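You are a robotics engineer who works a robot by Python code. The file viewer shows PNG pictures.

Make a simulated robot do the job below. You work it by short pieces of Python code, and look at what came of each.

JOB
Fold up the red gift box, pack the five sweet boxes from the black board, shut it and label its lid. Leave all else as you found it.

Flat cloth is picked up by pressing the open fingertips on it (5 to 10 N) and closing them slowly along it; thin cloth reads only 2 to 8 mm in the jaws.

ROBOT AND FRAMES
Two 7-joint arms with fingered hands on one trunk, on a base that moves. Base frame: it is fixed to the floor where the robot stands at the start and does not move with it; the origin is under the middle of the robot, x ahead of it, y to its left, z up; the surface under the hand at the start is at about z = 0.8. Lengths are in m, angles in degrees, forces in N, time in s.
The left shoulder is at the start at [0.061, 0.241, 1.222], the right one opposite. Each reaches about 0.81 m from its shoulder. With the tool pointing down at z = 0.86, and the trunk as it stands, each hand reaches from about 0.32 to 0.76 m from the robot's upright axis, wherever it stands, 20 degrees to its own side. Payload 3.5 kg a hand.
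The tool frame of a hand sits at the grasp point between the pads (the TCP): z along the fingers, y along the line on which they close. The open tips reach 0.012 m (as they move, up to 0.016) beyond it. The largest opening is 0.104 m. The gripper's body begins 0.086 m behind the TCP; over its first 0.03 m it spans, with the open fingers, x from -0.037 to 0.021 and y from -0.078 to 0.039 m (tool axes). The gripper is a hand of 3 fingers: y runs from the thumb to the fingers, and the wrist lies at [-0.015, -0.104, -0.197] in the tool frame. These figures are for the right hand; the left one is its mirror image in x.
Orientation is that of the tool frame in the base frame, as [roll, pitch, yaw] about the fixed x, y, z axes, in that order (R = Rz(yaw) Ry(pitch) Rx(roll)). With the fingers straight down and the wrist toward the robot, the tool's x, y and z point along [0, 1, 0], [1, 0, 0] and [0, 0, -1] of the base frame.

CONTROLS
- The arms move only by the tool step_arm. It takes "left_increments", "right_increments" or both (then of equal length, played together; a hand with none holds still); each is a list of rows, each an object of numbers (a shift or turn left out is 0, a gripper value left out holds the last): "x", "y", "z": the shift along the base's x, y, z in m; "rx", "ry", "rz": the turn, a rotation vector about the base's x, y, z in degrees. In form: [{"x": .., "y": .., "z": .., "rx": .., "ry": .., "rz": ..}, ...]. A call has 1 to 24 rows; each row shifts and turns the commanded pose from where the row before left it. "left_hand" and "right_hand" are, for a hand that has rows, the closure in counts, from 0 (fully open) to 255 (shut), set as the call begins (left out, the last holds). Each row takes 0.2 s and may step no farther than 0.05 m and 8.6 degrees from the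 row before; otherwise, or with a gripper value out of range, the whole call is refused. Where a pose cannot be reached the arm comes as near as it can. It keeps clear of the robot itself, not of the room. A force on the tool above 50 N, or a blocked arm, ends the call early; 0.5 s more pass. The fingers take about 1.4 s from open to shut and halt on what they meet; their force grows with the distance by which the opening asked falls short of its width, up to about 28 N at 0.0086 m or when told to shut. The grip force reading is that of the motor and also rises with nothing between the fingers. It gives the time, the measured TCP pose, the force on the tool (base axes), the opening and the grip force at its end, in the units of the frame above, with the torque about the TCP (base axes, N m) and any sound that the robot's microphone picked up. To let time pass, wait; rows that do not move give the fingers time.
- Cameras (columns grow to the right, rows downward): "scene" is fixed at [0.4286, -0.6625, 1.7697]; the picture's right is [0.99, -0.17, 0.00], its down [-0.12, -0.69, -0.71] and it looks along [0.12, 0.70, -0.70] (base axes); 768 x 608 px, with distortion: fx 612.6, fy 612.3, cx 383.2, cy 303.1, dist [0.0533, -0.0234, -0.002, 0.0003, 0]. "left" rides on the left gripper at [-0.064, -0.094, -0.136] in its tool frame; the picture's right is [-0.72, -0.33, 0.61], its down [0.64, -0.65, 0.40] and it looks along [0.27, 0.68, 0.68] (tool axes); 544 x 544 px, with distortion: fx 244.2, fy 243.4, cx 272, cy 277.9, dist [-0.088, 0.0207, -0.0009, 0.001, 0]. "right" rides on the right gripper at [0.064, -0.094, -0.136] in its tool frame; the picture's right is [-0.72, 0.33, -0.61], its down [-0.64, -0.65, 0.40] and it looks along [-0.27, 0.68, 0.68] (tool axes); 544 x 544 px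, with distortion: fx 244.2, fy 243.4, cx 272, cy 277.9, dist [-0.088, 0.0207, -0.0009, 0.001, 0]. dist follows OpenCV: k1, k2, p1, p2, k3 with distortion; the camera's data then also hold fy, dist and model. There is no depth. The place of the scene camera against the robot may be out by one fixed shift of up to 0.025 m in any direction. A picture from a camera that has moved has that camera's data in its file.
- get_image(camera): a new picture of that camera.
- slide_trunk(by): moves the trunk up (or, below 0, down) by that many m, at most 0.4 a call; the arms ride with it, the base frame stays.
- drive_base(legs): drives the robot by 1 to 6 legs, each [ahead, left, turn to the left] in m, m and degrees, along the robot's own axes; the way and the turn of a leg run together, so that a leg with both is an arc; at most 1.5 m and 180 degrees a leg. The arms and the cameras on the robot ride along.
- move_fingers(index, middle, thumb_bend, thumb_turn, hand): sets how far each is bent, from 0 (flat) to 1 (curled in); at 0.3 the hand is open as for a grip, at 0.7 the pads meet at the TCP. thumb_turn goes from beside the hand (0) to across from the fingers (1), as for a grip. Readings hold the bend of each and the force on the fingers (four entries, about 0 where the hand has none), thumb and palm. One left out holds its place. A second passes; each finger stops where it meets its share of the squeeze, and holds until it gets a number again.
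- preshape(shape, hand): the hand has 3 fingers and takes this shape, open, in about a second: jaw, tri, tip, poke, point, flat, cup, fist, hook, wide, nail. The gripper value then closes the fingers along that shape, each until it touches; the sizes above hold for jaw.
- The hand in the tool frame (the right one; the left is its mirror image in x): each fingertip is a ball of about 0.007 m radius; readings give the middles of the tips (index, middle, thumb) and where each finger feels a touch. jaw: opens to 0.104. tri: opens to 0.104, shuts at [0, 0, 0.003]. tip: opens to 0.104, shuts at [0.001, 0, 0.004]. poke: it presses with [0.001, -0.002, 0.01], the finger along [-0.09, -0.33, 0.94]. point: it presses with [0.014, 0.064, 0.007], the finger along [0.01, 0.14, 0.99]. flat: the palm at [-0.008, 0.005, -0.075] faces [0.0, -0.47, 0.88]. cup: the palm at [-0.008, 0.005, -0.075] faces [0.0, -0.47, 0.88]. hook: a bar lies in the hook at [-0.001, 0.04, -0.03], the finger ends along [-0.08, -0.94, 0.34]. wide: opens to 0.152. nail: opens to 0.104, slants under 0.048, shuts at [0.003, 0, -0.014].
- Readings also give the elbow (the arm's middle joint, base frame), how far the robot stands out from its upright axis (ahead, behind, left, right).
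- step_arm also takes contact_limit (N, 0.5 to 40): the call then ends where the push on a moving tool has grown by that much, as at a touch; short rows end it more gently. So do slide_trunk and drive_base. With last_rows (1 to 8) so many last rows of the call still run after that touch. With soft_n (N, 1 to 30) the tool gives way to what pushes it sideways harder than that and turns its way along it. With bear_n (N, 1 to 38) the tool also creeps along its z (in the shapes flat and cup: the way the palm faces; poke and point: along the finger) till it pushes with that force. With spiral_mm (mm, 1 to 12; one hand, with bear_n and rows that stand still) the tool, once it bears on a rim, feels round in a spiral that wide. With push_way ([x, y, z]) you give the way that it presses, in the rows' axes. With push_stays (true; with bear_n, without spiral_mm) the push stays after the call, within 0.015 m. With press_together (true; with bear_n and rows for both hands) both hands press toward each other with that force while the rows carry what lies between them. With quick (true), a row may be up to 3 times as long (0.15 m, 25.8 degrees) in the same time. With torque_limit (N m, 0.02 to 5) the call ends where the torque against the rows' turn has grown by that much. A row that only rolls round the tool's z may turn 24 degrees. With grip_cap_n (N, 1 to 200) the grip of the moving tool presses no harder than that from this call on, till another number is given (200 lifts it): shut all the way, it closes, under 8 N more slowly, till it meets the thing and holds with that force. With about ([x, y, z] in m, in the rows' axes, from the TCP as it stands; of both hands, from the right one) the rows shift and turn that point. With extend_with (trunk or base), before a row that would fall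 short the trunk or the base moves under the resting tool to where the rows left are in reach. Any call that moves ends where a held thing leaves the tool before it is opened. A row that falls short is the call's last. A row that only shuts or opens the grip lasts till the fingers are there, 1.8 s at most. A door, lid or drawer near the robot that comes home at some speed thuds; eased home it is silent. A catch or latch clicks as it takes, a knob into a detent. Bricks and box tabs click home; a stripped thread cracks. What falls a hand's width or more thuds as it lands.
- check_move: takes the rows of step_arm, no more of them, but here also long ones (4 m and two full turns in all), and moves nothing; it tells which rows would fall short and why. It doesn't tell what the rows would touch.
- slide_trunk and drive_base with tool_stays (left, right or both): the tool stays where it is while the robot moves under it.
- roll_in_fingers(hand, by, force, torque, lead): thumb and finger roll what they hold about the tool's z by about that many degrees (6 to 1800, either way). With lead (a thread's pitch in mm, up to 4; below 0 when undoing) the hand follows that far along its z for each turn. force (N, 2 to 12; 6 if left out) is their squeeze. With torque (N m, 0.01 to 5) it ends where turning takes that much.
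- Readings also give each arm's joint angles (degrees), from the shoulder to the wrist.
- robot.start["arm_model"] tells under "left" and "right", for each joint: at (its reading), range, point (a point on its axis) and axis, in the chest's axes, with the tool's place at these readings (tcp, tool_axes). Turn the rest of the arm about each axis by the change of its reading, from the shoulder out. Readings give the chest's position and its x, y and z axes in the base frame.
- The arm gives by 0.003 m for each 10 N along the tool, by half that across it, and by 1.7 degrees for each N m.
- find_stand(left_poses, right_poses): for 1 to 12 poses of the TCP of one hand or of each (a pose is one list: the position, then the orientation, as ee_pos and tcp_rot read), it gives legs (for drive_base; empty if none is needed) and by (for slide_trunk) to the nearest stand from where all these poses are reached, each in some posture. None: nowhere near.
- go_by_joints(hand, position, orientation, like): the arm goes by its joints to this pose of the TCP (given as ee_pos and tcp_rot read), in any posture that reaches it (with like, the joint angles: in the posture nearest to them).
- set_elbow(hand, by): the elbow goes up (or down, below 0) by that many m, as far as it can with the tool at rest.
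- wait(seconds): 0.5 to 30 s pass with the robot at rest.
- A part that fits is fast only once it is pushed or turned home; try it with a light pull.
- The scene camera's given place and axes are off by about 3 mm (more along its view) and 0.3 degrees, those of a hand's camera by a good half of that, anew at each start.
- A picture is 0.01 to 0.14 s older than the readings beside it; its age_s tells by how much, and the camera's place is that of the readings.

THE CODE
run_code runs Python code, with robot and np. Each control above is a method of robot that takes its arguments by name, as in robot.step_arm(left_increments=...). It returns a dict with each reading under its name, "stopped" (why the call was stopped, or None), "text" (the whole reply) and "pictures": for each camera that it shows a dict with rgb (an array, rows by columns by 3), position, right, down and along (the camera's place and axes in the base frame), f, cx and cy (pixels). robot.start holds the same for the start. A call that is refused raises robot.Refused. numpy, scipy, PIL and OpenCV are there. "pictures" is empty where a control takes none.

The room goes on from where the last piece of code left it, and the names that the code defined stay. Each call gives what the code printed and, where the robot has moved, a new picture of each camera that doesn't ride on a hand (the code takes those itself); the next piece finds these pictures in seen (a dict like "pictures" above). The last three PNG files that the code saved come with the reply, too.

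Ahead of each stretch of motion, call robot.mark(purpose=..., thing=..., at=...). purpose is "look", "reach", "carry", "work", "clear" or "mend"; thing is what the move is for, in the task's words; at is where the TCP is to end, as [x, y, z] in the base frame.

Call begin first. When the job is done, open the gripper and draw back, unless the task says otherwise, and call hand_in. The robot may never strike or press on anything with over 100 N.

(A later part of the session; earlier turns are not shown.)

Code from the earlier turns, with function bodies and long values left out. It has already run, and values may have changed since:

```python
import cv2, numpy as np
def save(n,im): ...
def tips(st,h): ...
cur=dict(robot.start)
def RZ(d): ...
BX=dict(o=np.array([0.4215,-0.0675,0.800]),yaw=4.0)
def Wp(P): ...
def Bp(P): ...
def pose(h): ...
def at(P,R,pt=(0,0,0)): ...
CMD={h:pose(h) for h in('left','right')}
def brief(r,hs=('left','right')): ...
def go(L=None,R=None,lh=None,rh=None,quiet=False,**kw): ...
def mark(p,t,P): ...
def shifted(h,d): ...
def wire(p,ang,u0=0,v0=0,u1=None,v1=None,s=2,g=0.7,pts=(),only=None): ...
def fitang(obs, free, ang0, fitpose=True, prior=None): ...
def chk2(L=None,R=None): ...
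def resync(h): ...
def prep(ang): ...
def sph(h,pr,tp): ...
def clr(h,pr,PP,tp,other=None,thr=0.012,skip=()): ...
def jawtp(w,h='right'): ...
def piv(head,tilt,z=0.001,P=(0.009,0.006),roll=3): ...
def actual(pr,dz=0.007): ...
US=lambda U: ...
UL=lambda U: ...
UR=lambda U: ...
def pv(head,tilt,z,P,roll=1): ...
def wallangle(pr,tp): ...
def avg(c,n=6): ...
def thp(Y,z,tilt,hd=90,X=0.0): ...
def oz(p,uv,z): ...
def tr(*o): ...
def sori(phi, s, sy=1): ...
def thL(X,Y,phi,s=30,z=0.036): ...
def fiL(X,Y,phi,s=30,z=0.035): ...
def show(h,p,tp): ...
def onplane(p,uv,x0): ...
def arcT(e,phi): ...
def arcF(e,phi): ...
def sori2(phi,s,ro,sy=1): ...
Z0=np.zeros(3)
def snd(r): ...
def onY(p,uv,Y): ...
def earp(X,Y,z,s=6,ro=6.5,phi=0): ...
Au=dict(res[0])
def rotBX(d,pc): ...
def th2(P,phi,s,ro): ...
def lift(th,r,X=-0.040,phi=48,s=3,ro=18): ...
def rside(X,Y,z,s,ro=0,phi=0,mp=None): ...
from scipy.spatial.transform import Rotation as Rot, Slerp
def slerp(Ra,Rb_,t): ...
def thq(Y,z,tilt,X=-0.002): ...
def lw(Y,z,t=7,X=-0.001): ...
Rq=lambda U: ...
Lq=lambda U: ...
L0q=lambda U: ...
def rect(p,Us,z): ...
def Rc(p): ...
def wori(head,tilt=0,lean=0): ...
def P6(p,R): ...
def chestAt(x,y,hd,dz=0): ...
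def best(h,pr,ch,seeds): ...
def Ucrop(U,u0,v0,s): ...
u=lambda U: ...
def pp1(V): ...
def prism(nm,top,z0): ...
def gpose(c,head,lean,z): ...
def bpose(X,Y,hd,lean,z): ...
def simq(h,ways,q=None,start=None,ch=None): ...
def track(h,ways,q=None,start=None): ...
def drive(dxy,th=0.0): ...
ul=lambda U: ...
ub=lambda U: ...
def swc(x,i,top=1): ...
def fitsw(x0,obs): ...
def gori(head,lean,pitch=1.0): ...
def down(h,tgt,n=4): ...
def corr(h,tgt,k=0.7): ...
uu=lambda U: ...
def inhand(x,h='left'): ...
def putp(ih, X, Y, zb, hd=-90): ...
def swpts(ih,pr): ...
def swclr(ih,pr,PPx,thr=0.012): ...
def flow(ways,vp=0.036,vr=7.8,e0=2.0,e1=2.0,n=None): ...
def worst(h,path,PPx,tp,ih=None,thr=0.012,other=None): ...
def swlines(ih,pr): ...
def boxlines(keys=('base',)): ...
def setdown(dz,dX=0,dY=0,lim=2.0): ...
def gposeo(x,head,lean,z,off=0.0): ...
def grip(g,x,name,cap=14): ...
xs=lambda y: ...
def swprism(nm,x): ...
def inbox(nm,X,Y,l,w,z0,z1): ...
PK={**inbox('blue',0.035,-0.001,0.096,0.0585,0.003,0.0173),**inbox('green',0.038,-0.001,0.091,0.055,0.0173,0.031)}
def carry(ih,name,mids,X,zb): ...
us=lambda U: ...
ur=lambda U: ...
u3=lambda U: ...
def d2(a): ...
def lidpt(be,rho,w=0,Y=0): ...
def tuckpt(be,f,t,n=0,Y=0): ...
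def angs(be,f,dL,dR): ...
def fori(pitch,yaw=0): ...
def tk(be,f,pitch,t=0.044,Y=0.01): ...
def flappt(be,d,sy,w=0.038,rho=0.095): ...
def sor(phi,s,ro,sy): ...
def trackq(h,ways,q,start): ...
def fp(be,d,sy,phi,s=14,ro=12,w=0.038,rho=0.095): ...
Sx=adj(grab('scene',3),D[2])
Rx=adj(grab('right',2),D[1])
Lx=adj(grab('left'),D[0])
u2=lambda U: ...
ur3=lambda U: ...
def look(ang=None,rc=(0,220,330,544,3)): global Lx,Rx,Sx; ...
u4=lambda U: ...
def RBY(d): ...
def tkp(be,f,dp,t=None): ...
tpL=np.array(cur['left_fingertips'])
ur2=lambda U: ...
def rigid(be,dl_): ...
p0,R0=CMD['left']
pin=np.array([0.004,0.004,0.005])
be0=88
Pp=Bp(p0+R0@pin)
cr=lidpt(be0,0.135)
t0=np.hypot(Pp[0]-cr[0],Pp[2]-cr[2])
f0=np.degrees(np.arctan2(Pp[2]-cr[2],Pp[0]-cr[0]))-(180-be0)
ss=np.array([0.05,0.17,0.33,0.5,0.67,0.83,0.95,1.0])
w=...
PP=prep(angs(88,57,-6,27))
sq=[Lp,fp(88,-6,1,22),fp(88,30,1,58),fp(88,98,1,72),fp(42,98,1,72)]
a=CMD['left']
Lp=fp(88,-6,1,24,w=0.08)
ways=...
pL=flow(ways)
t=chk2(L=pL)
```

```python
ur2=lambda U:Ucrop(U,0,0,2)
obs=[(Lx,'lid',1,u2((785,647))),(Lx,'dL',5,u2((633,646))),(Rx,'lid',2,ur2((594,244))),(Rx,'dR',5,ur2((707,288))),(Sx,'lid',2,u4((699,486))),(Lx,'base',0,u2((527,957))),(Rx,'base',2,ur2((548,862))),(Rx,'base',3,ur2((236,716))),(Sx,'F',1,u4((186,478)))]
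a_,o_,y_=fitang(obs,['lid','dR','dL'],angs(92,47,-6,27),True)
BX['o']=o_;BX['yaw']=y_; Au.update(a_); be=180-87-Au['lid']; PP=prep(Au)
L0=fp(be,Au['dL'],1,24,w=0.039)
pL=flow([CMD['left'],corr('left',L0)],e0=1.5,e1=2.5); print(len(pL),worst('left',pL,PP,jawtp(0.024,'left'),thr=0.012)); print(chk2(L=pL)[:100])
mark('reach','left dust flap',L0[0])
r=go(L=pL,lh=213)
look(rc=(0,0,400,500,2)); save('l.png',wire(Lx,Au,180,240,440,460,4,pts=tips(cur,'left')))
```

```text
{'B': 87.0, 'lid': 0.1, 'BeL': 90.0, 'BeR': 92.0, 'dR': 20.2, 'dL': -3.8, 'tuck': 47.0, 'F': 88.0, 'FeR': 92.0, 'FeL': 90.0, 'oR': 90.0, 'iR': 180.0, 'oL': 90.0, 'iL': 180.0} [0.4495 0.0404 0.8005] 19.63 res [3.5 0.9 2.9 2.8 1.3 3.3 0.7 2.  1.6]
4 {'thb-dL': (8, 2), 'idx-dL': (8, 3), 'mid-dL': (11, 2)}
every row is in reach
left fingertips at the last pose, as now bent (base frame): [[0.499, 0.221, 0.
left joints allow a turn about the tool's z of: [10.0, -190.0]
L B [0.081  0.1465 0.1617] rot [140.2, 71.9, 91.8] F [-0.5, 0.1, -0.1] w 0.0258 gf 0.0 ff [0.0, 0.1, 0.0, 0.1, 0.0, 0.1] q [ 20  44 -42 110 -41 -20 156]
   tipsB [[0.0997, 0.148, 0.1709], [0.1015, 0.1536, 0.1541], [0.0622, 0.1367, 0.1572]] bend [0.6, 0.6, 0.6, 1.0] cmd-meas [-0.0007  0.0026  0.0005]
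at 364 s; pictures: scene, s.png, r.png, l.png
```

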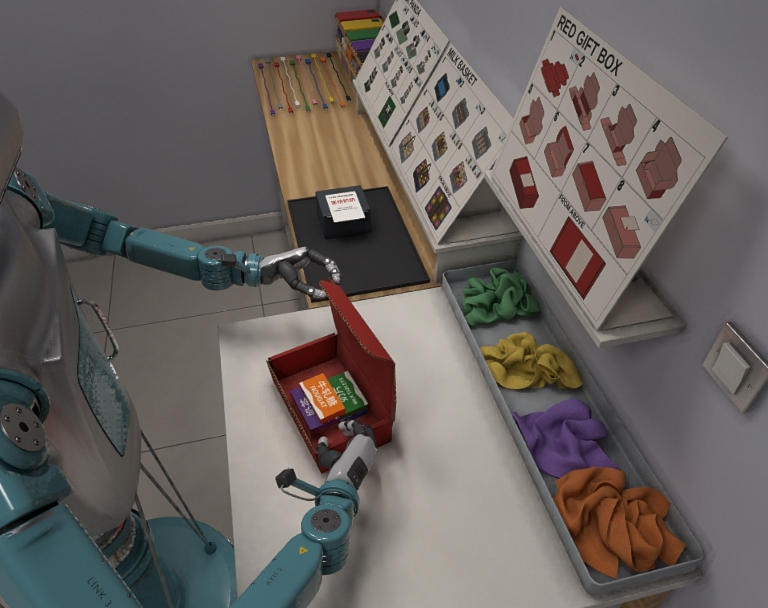

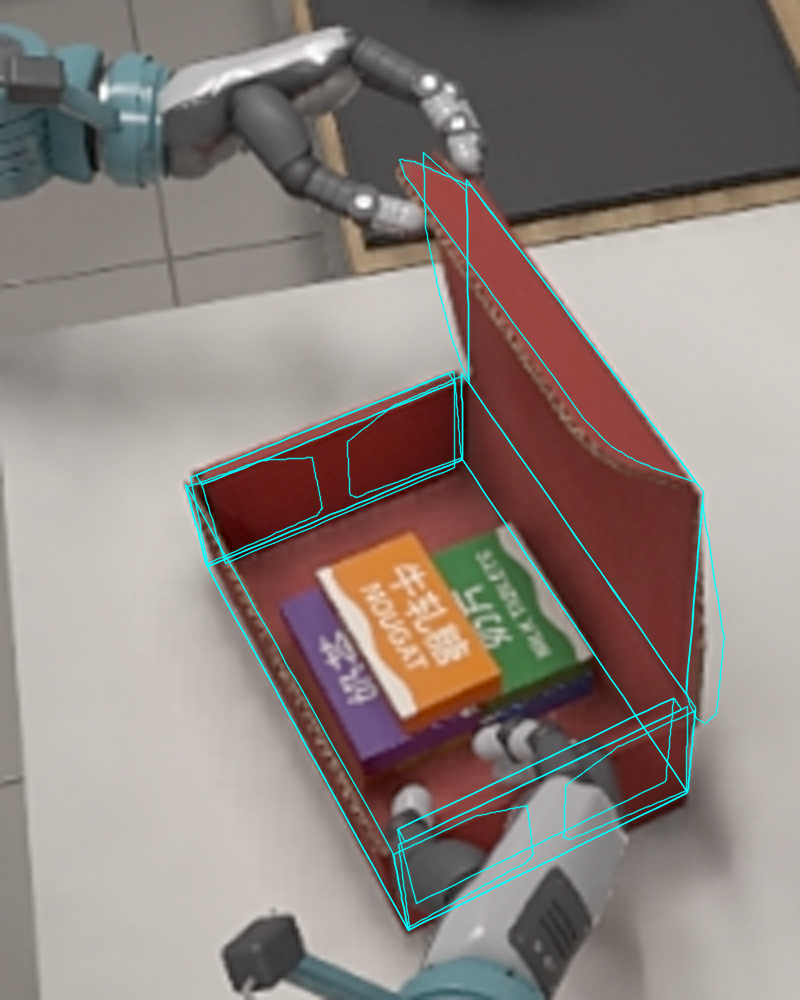

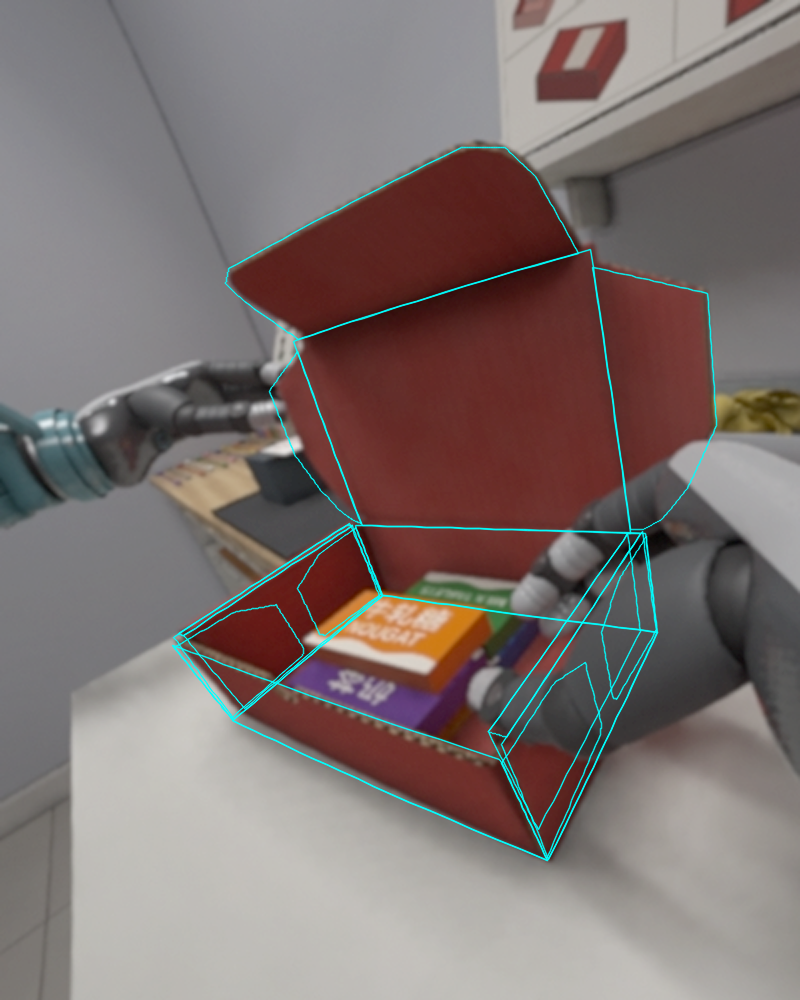

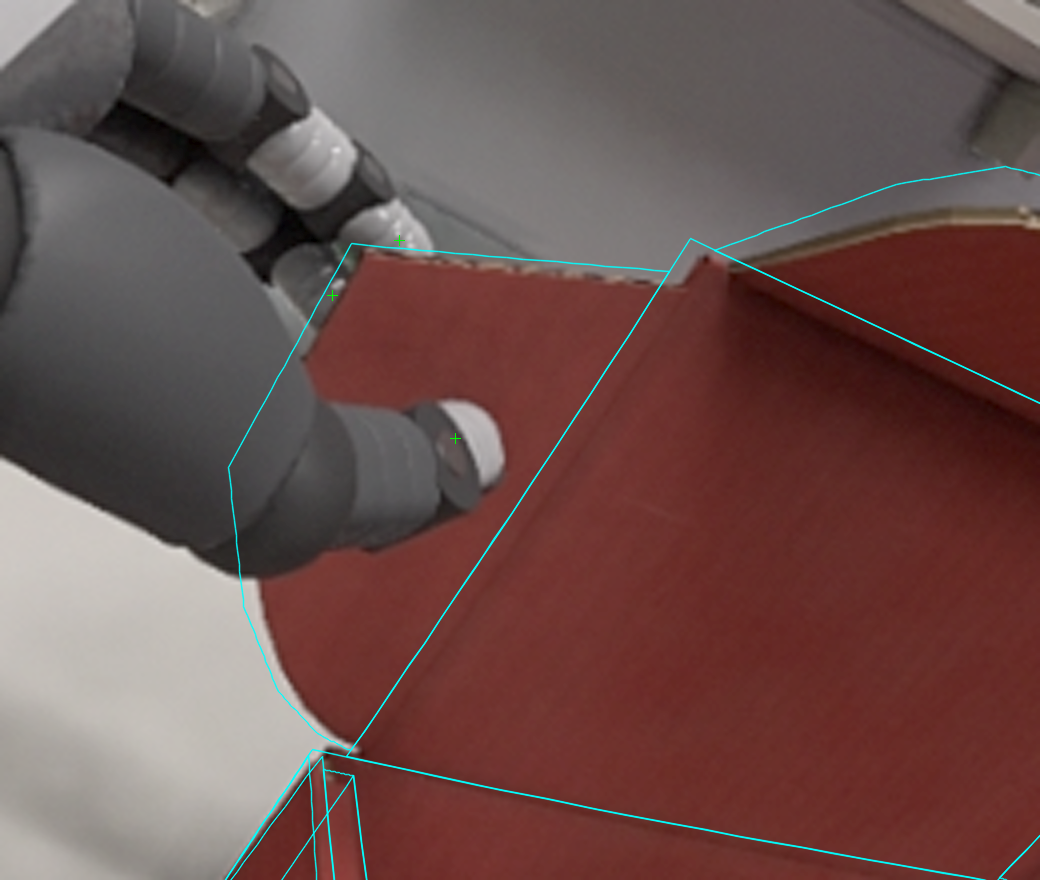

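```python
mark('work','left dust flap',fp(be,30,1,58)[0])
r=go(L=[shifted('left',[0,-0.002,-0.002])]*2,lh=255,grip_cap_n=22); print(cur.get('left_touch'),cur['left_wrist_torque']); brief(cur,['right'])
Au['dR']=27; look(rc=(0,0,400,500,2)); save('l.png',wire(Lx,Au,180,240,440,460,4,pts=tips(cur,'left')))
```

```text
left joints allow a turn about the tool's z of: [10.0, -190.0]
L B [0.0821 0.1461 0.1604] rot [140.2, 71.9, 91.8] F [-0.5, 0.4, 0.4] w 0.006 gf 0.1 ff [0.4, 0.2, 0.0, 0.0, 0.0, 0.1] q [ 20  44 -42 109 -42 -20 156]
   tipsB [[0.0922, 0.1445, 0.1667], [0.092, 0.1491, 0.151], [0.0723, 0.1389, 0.1567]] bend [0.67, 0.69, 0.66, 1.0] cmd-meas [-0.0013  0.0007 -0.0002]
[[-0.0074, 0.0112, -0.0123], None, None] [0.0, 0.01, -0.03]
left joints allow a turn about the tool's z of: [10.0, -190.0]
R B [-0.0372 -0.1102  0.0742] rot [161.9, -56.4, 130.6] F [-0.8, 3.7, 10.1] w 0.0284 gf 0.4 ff [0.1, 6.7, 0.1, 0.0, 4.1, 0.0] q [ 29  54 -54  98 -44  19 151]
   tipsB [[-0.0174, -0.1017, 0.0806], [-0.0132, -0.1097, 0.0676], [-0.0582, -0.1075, 0.0731]] bend [0.59, 0.58, 0.6, 0.99] cmd-meas [ 0.0003 -0.0016 -0.0032]
at 365 s; pictures: scene, s.png, r.png, l.png
```

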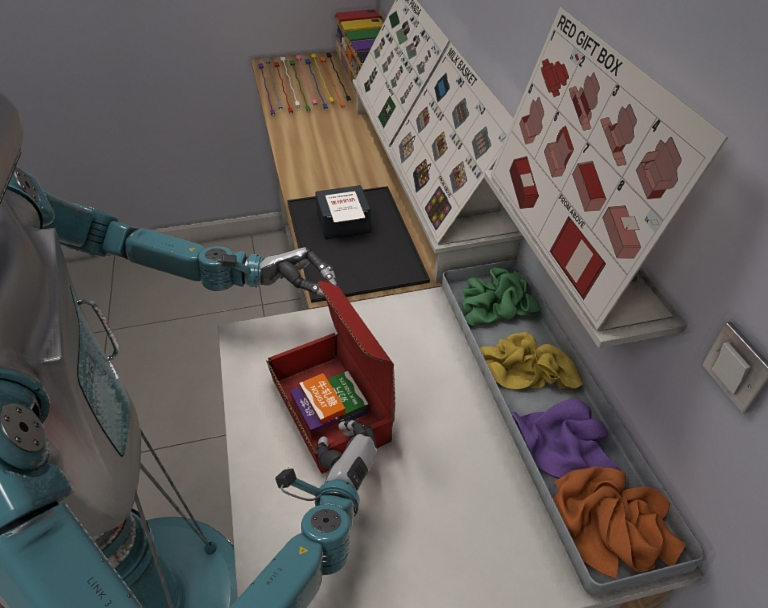

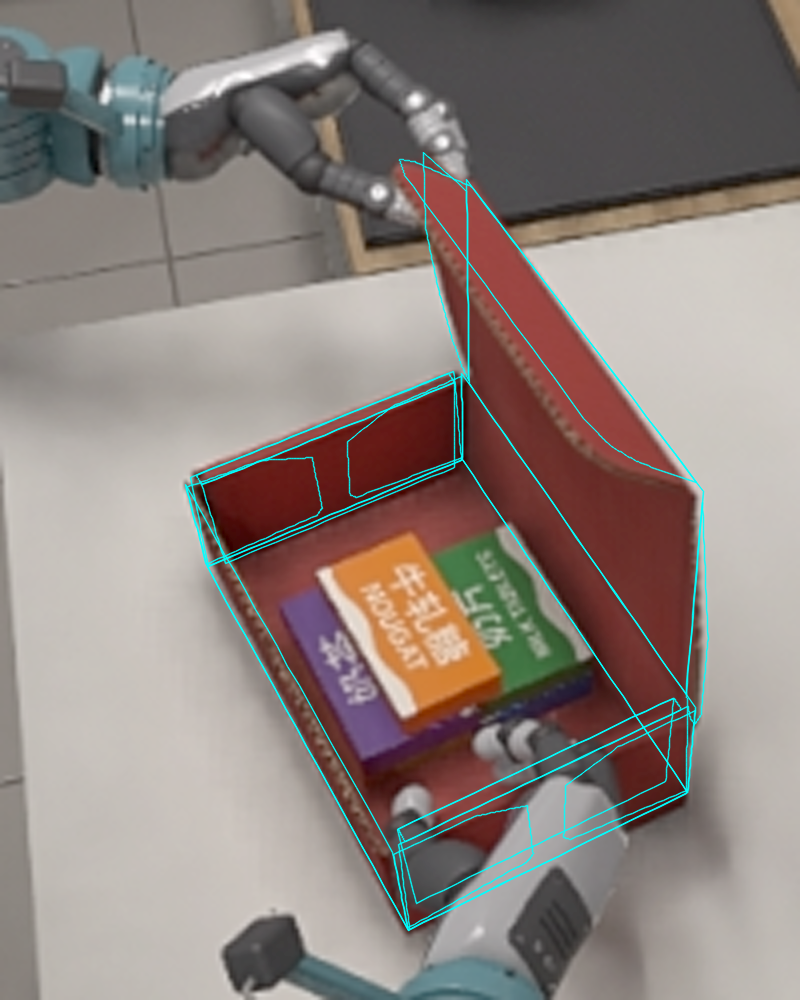

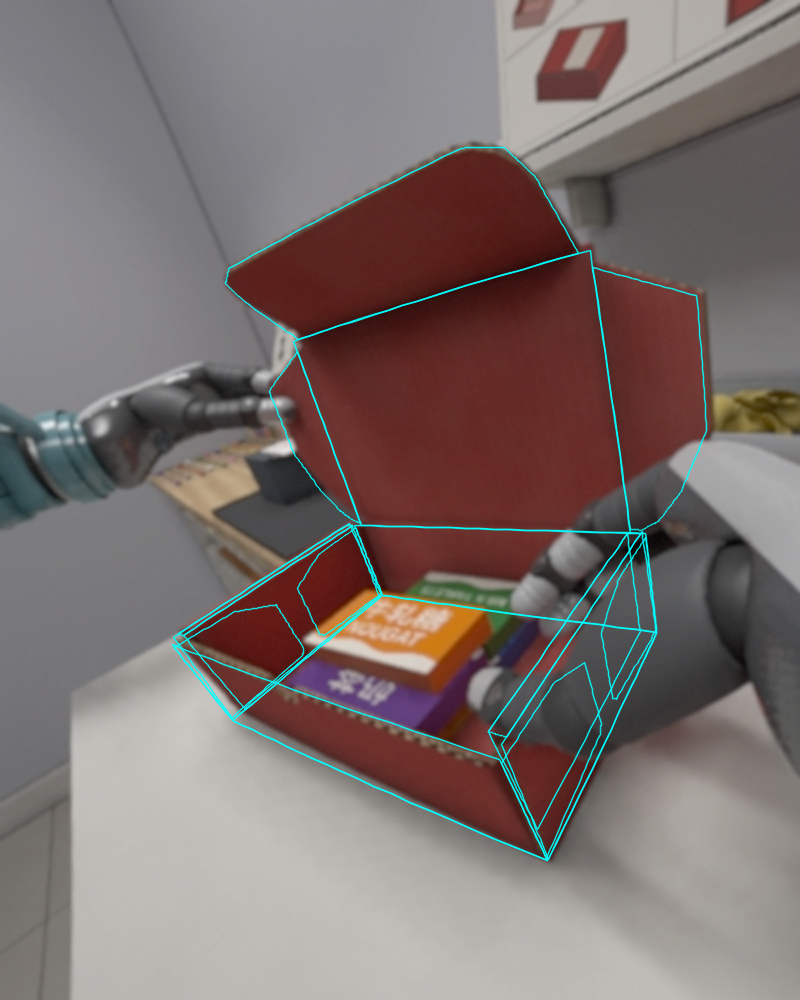

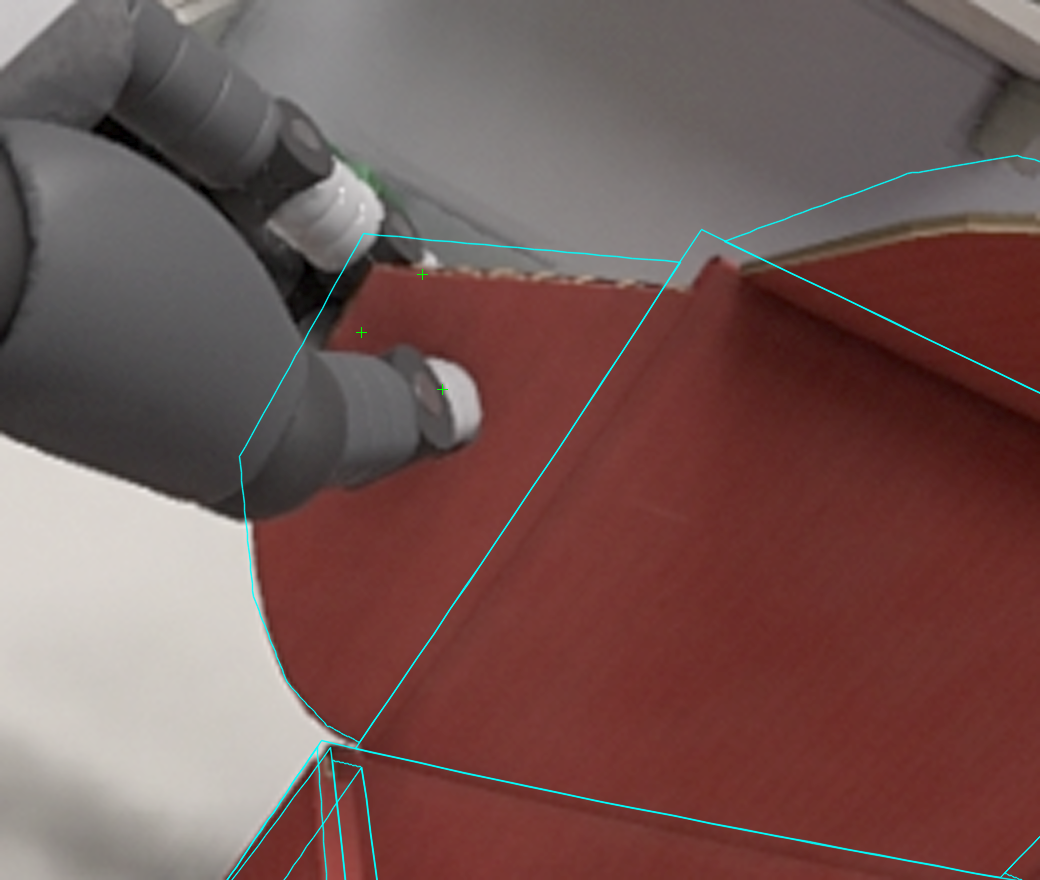

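```python
r=go(L=[CMD['left']],lh=255); print(cur.get('left_touch'),cur['left_wrist_torque'])
ff=cur['left_finger forces']
if ff[4]>8 and not r.get('stopped'):
    resync('left'); p0,R0=CMD['left']; be=91.5; ax=RZ(BX['yaw'])@d2(180-be); c=Wp(lidpt(be,0.095,0,0.1076))
    def rf(d): Q=Rot.from_rotvec(ax*np.radians(d)).as_matrix(); return (c+Q@(p0-c),Q@R0)
    pL=[rf(d) for d in (3,9.5,17,24.5,31,35)]; t=chk2(L=pL); print(t[:100])
    if 'every row' in t:
        r=go(L=pL); print(cur.get('left_touch'),cur['left_wrist_torque']); brief(cur,['right'])
look(angs(91.5,47,31,27),rc=(0,0,400,500,2))
```

```text
left joints allow a turn about the tool's z of: [10.0, -190.0]
L B [0.0812 0.145  0.1597] rot [141.0, 71.8, 92.5] F [-0.8, -2.1, -0.7] w 0.0 gf 22.4 ff [14.3, 5.4, 0.0, 0.0, 20.8, 0.1] q [ 20  44 -43 109 -41 -20 156]
   tipsB [[0.0854, 0.1397, 0.1676], [0.0855, 0.1457, 0.1499], [0.0735, 0.1386, 0.1583]] bend [0.7, 0.71, 0.68, 1.0] cmd-meas [-0.0008  0.0021  0.0005]
[[-0.009, 0.0, 0.0025], [0.0091, -0.0008, 0.0011], [-0.0013, -0.0048, 0.0035]] [-0.04, 0.11, -0.13]
every row is in reach
left fingertips at the last pose, as now bent (base frame): [[0.462, 0.195, 0.
left joints allow a turn about the tool's z of: [340.0, -60.0]
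L B [0.0559 0.1418 0.1605] rot [140.7, 70.9, 127.5] F [-0.3, -5.0, -0.2] w 0.0 gf 22.4 ff [16.3, 5.3, 0.0, 0.1, 24.9, 0.0] q [  8  17 -41 116 -61 -60 142]
   tipsB [[0.0614, 0.1394, 0.1676], [0.059, 0.145, 0.1508], [0.0533, 0.1322, 0.159]] bend [0.7, 0.71, 0.68, 1.0] cmd-meas [0.001  0.0016 0.0014]
[[-0.0108, 0.0086, -0.0134], [0.0096, -0.0018, 0.0012], [-0.0005, -0.0049, 0.005]] [-0.13, 0.12, -0.25]
left joints allow a turn about the tool's z of: [340.0, -60.0]
R B [-0.0371 -0.1105  0.074 ] rot [161.8, -56.3, 130.8] F [-0.1, 4.3, 9.6] w 0.0285 gf 0.6 ff [0.0, 7.1, 0.0, 0.1, 3.8, 0.0] q [ 29  54 -54  98 -44  20 151]
   tipsB [[-0.0173, -0.102, 0.0804], [-0.0131, -0.1101, 0.0675], [-0.0581, -0.1079, 0.0729]] bend [0.59, 0.58, 0.6, 0.99] cmd-meas [ 0.0001 -0.0013 -0.003 ]
at 367 s; pictures: scene, s.png, l.png, r.png
```

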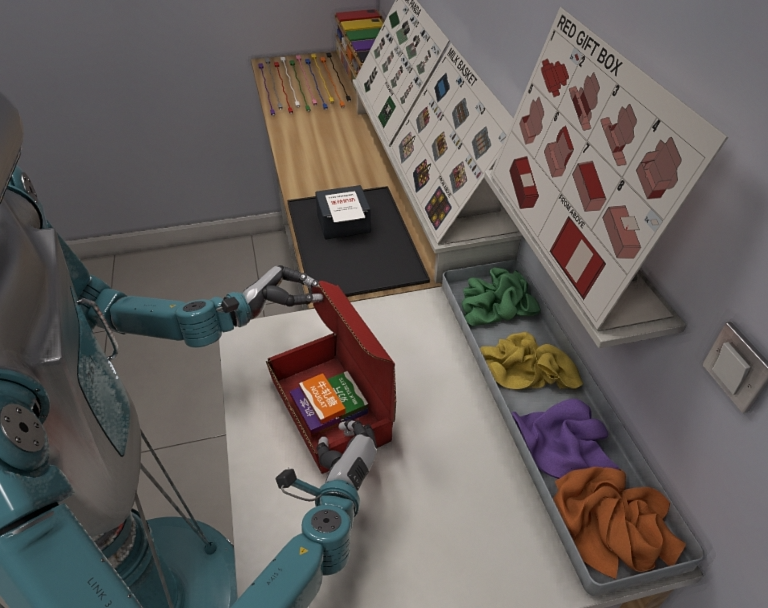

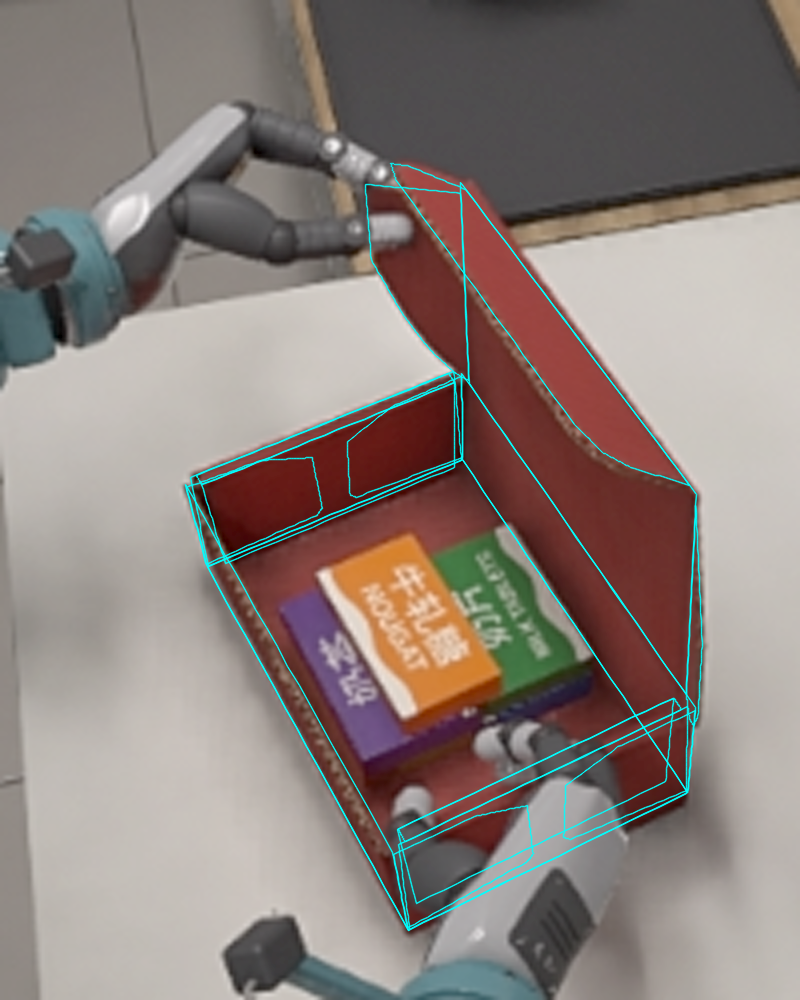

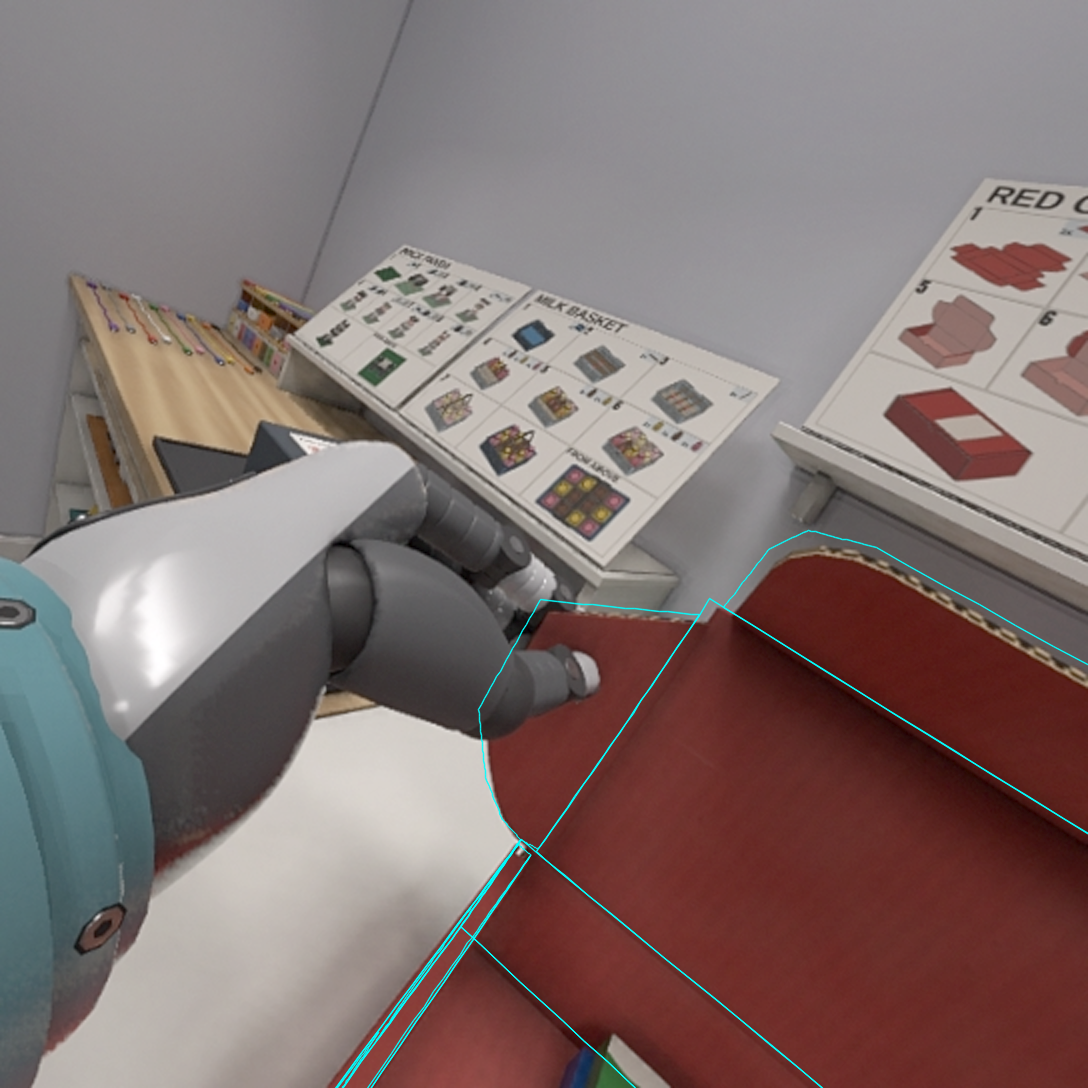

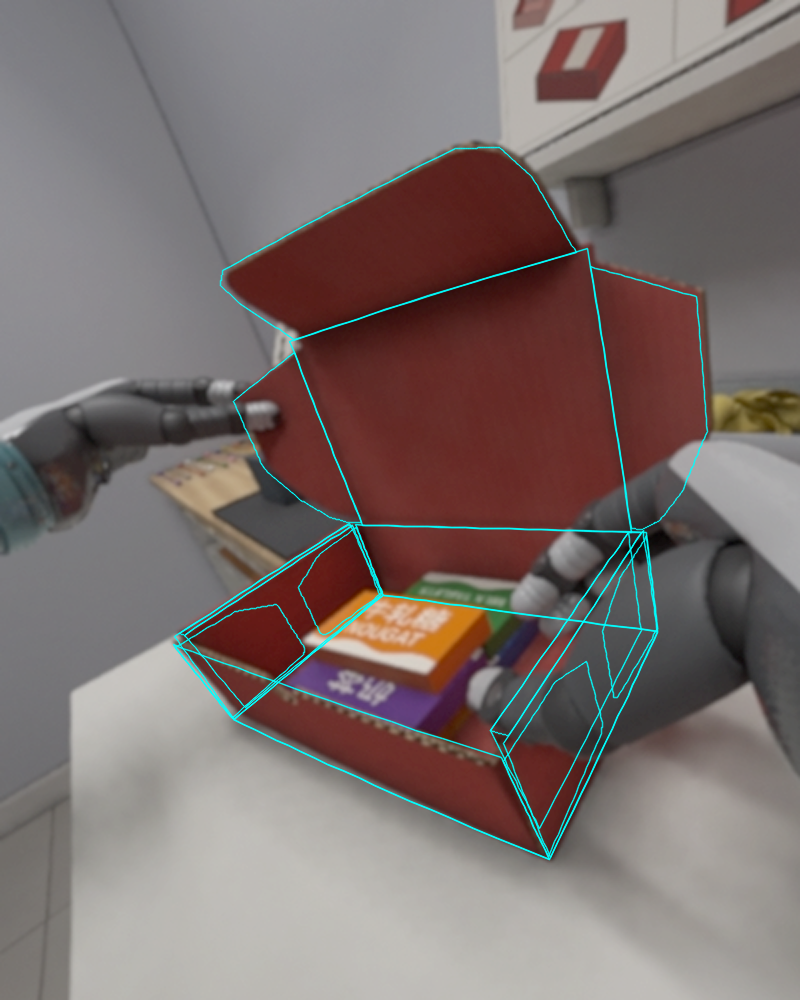

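```python
Au.update(angs(91.5,47,24,26)); PP=prep(Au)
resync('left'); resync('right'); p0,R0=CMD['left']
pL=[(rf(-4)[0]+RZ(BX['yaw'])@[0,-0.001,0],rf(-4)[1]),(rf(-8)[0]+RZ(BX['yaw'])@[0,-0.002,0],rf(-8)[1])]
a=CMD['right']; Rp=fp(91.5,26,-1,55,w=0.072)
ways=[a,shifted('right',[0,-0.003,0.018]),at([-0.04,-0.15,0.125],sori2(20,24,12,-1),Z0),at([0.01,-0.19,0.158],sori2(48,15,12,-1),Z0),Rp]
pR=[a,a]+flow(ways,e0=1.5); print(len(pR),worst('right',pR[4:],PP,jawtp(0.034),thr=0.02)); t=chk2(L=pL,R=pR); print(t[:100])
if 'every row' in t:
    mark('reach','right dust flap',fp(91.5,26,-1,55)[0])
    r=go(L=pL,R=pR,rh=255*(1-0.035/0.104)); print(cur['left_wrist_torque'])
look(rc=(0,150,400,544,2)); save('r.png',wire(Rx,Au,80,240,340,480,4,pts=tips(cur,'right')))
```

```text
12 {'thb-dR': (14, 7)}
every row is in reach
left fingertips at the last pose, as now bent (base frame): [[0.467, 0.196, 0.
left joints allow a turn about the tool's z of: [310.0, -110.0] | right joints allow a turn about the tool's z of: [140.0, -20.0]
L B [0.0629 0.1421 0.1628] rot [140.1, 71.1, 119.0] F [-1.7, -0.4, 2.5] w 0.0 gf 22.2 ff [14.6, 6.4, 0.0, 0.0, 22.1, 0.0] q [  9  24 -40 117 -54 -52 142]
   tipsB [[0.0695, 0.1424, 0.1679], [0.0665, 0.1449, 0.1531], [0.06, 0.1341, 0.1619]] bend [0.7, 0.71, 0.68, 1.0] cmd-meas [-0.0008  0.0017 -0.0017]
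R B [ 0.0425 -0.1732  0.165 ] rot [141.5, -71.7, 94.9] F [0.0, -0.5, 0.1] w 0.0352 gf 0.0 ff [0.0, 0.0, 0.0, 0.0, 0.1, 0.1] q [  7  35 -28 116 -39 -33 141]
   tipsB [[0.0613, -0.1881, 0.1748], [0.0595, -0.1928, 0.1585], [0.0291, -0.1515, 0.1593]] bend [0.57, 0.56, 0.56, 1.0] cmd-meas [ 0.0002 -0.     -0.0015]
[-0.08, 0.05, -0.13]
at 371 s; pictures: scene, s.png, l.png, r.png
```

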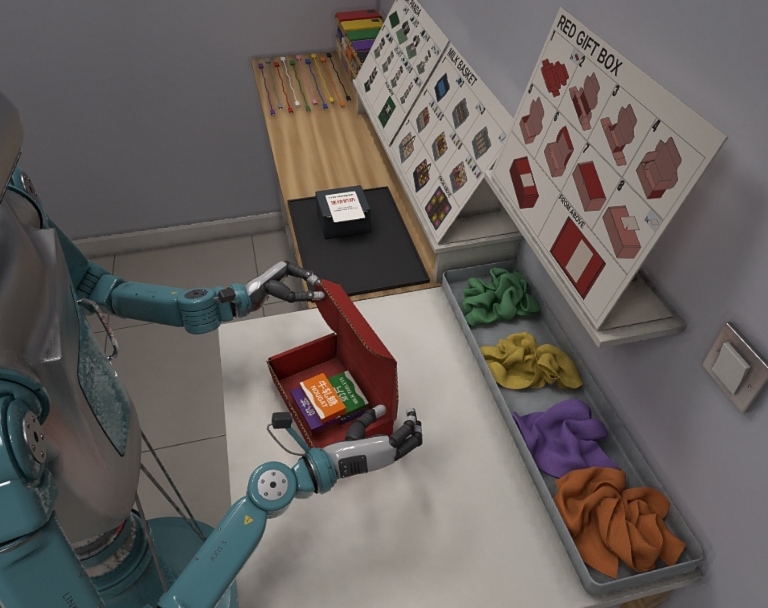

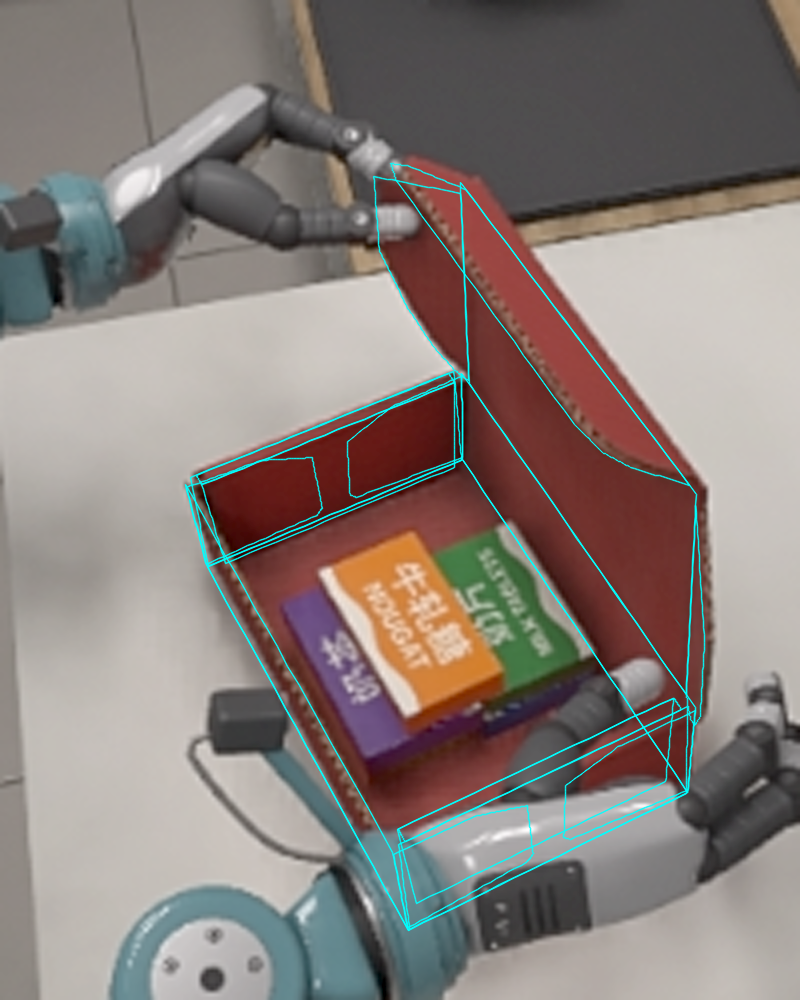

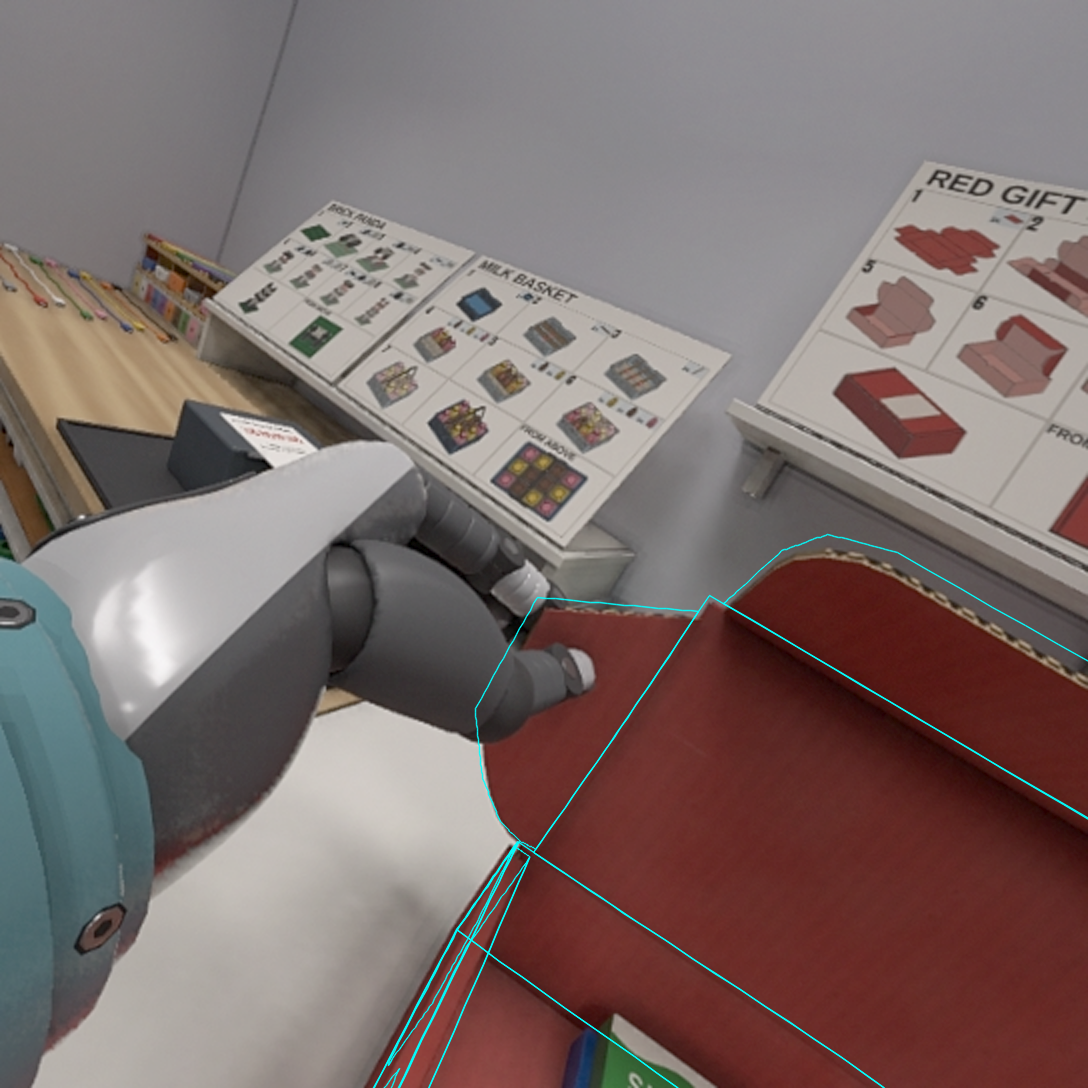

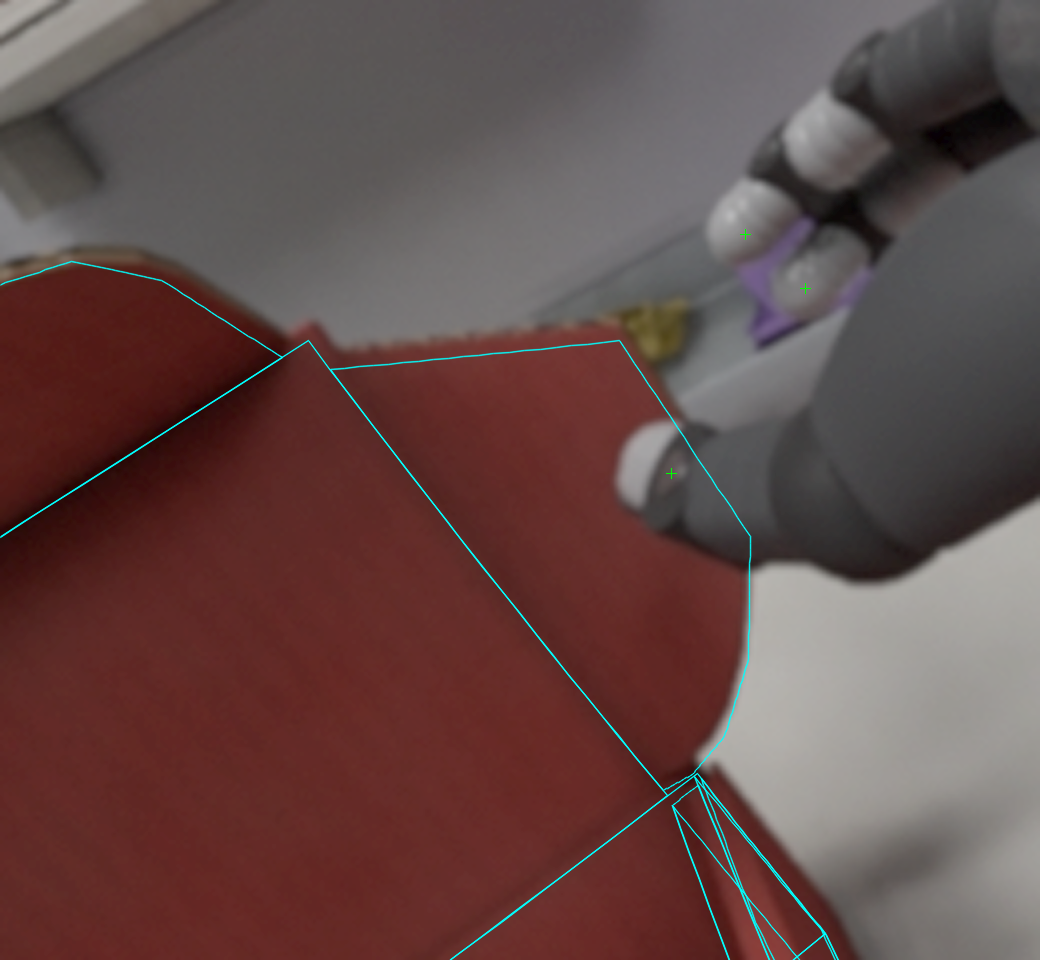

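```python
BX['o']=Wp([0.001,0,0]); Au.update(angs(92.5,47,23,26)); PP=prep(Au)
R0p=fp(92.5,26,-1,53,w=0.037); R0p=(R0p[0]+[0,0,0.001],R0p[1])
pR=flow([CMD['right'],corr('right',R0p)],e0=1.5,e1=2.5); print(len(pR),worst('right',pR,PP,jawtp(0.022),thr=0.012))
mark('reach','right dust flap',R0p[0])
r=go(R=pR,rh=255*(1-0.022/0.104))
if not r.get('stopped') and np.linalg.norm(cur['right_wrist_force'])<3:
    r=go(R=[CMD['right']],rh=255,grip_cap_n=18); print(cur.get('right_touch'),cur['right_wrist_torque']); brief(cur,['left'])
look(rc=(0,150,400,544,2)); save('r.png',wire(Rx,Au,80,240,340,480,4,pts=tips(cur,'right')))
```

```text
4 {'thb-dR': (8, 2), 'idx-dR': (7, 1), 'mid-dR': (10, 1)}
right joints allow a turn about the tool's z of: [150.0, -20.0]
R B [ 0.0597 -0.1427  0.164 ] rot [141.2, -71.6, 97.1] F [-0.7, 0.7, -0.6] w 0.0199 gf 0.1 ff [0.0, 0.1, 0.1, 0.0, 0.1, 0.0] q [ 12  31 -32 112 -39 -33 139]
   tipsB [[0.0747, -0.1519, 0.1719], [0.0734, -0.1572, 0.156], [0.0502, -0.1276, 0.1596]] bend [0.61, 0.62, 0.62, 1.0] cmd-meas [ 0.0001  0.0006 -0.0007]
right joints allow a turn about the tool's z of: [150.0, -20.0]
R B [ 0.0592 -0.1411  0.164 ] rot [141.4, -71.7, 96.8] F [-1.0, 1.2, -0.9] w 0.0018 gf 17.6 ff [8.8, 1.9, 0.1, 0.0, 12.4, 0.1] q [ 12  31 -32 112 -39 -33 139]
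   tipsB [[0.0667, -0.1406, 0.1709], [0.0632, -0.147, 0.1542], [0.0563, -0.133, 0.1622]] bend [0.7, 0.71, 0.69, 1.0] cmd-meas [ 0.001  -0.0007 -0.0007]
[[0.0068, 0.0018, 0.0017], [-0.0092, 0.0001, 0.0002], [-0.0002, -0.0029, 0.0043]] [0.05, 0.05, 0.07]
right joints allow a turn about the tool's z of: [150.0, -20.0]
L B [0.0616 0.1412 0.1602] rot [140.1, 71.1, 119.0] F [0.4, -0.2, 3.7] w 0.0 gf 22.5 ff [14.7, 5.5, 0.0, 0.1, 21.1, 0.0] q [  9  24 -40 117 -54 -52 142]
   tipsB [[0.0682, 0.1415, 0.1653], [0.0653, 0.1452, 0.1501], [0.0573, 0.1342, 0.1584]] bend [0.7, 0.71, 0.68, 1.0] cmd-meas [-0.0008  0.0027  0.0009]
at 374 s; pictures: scene, s.png, l.png, r.png
```

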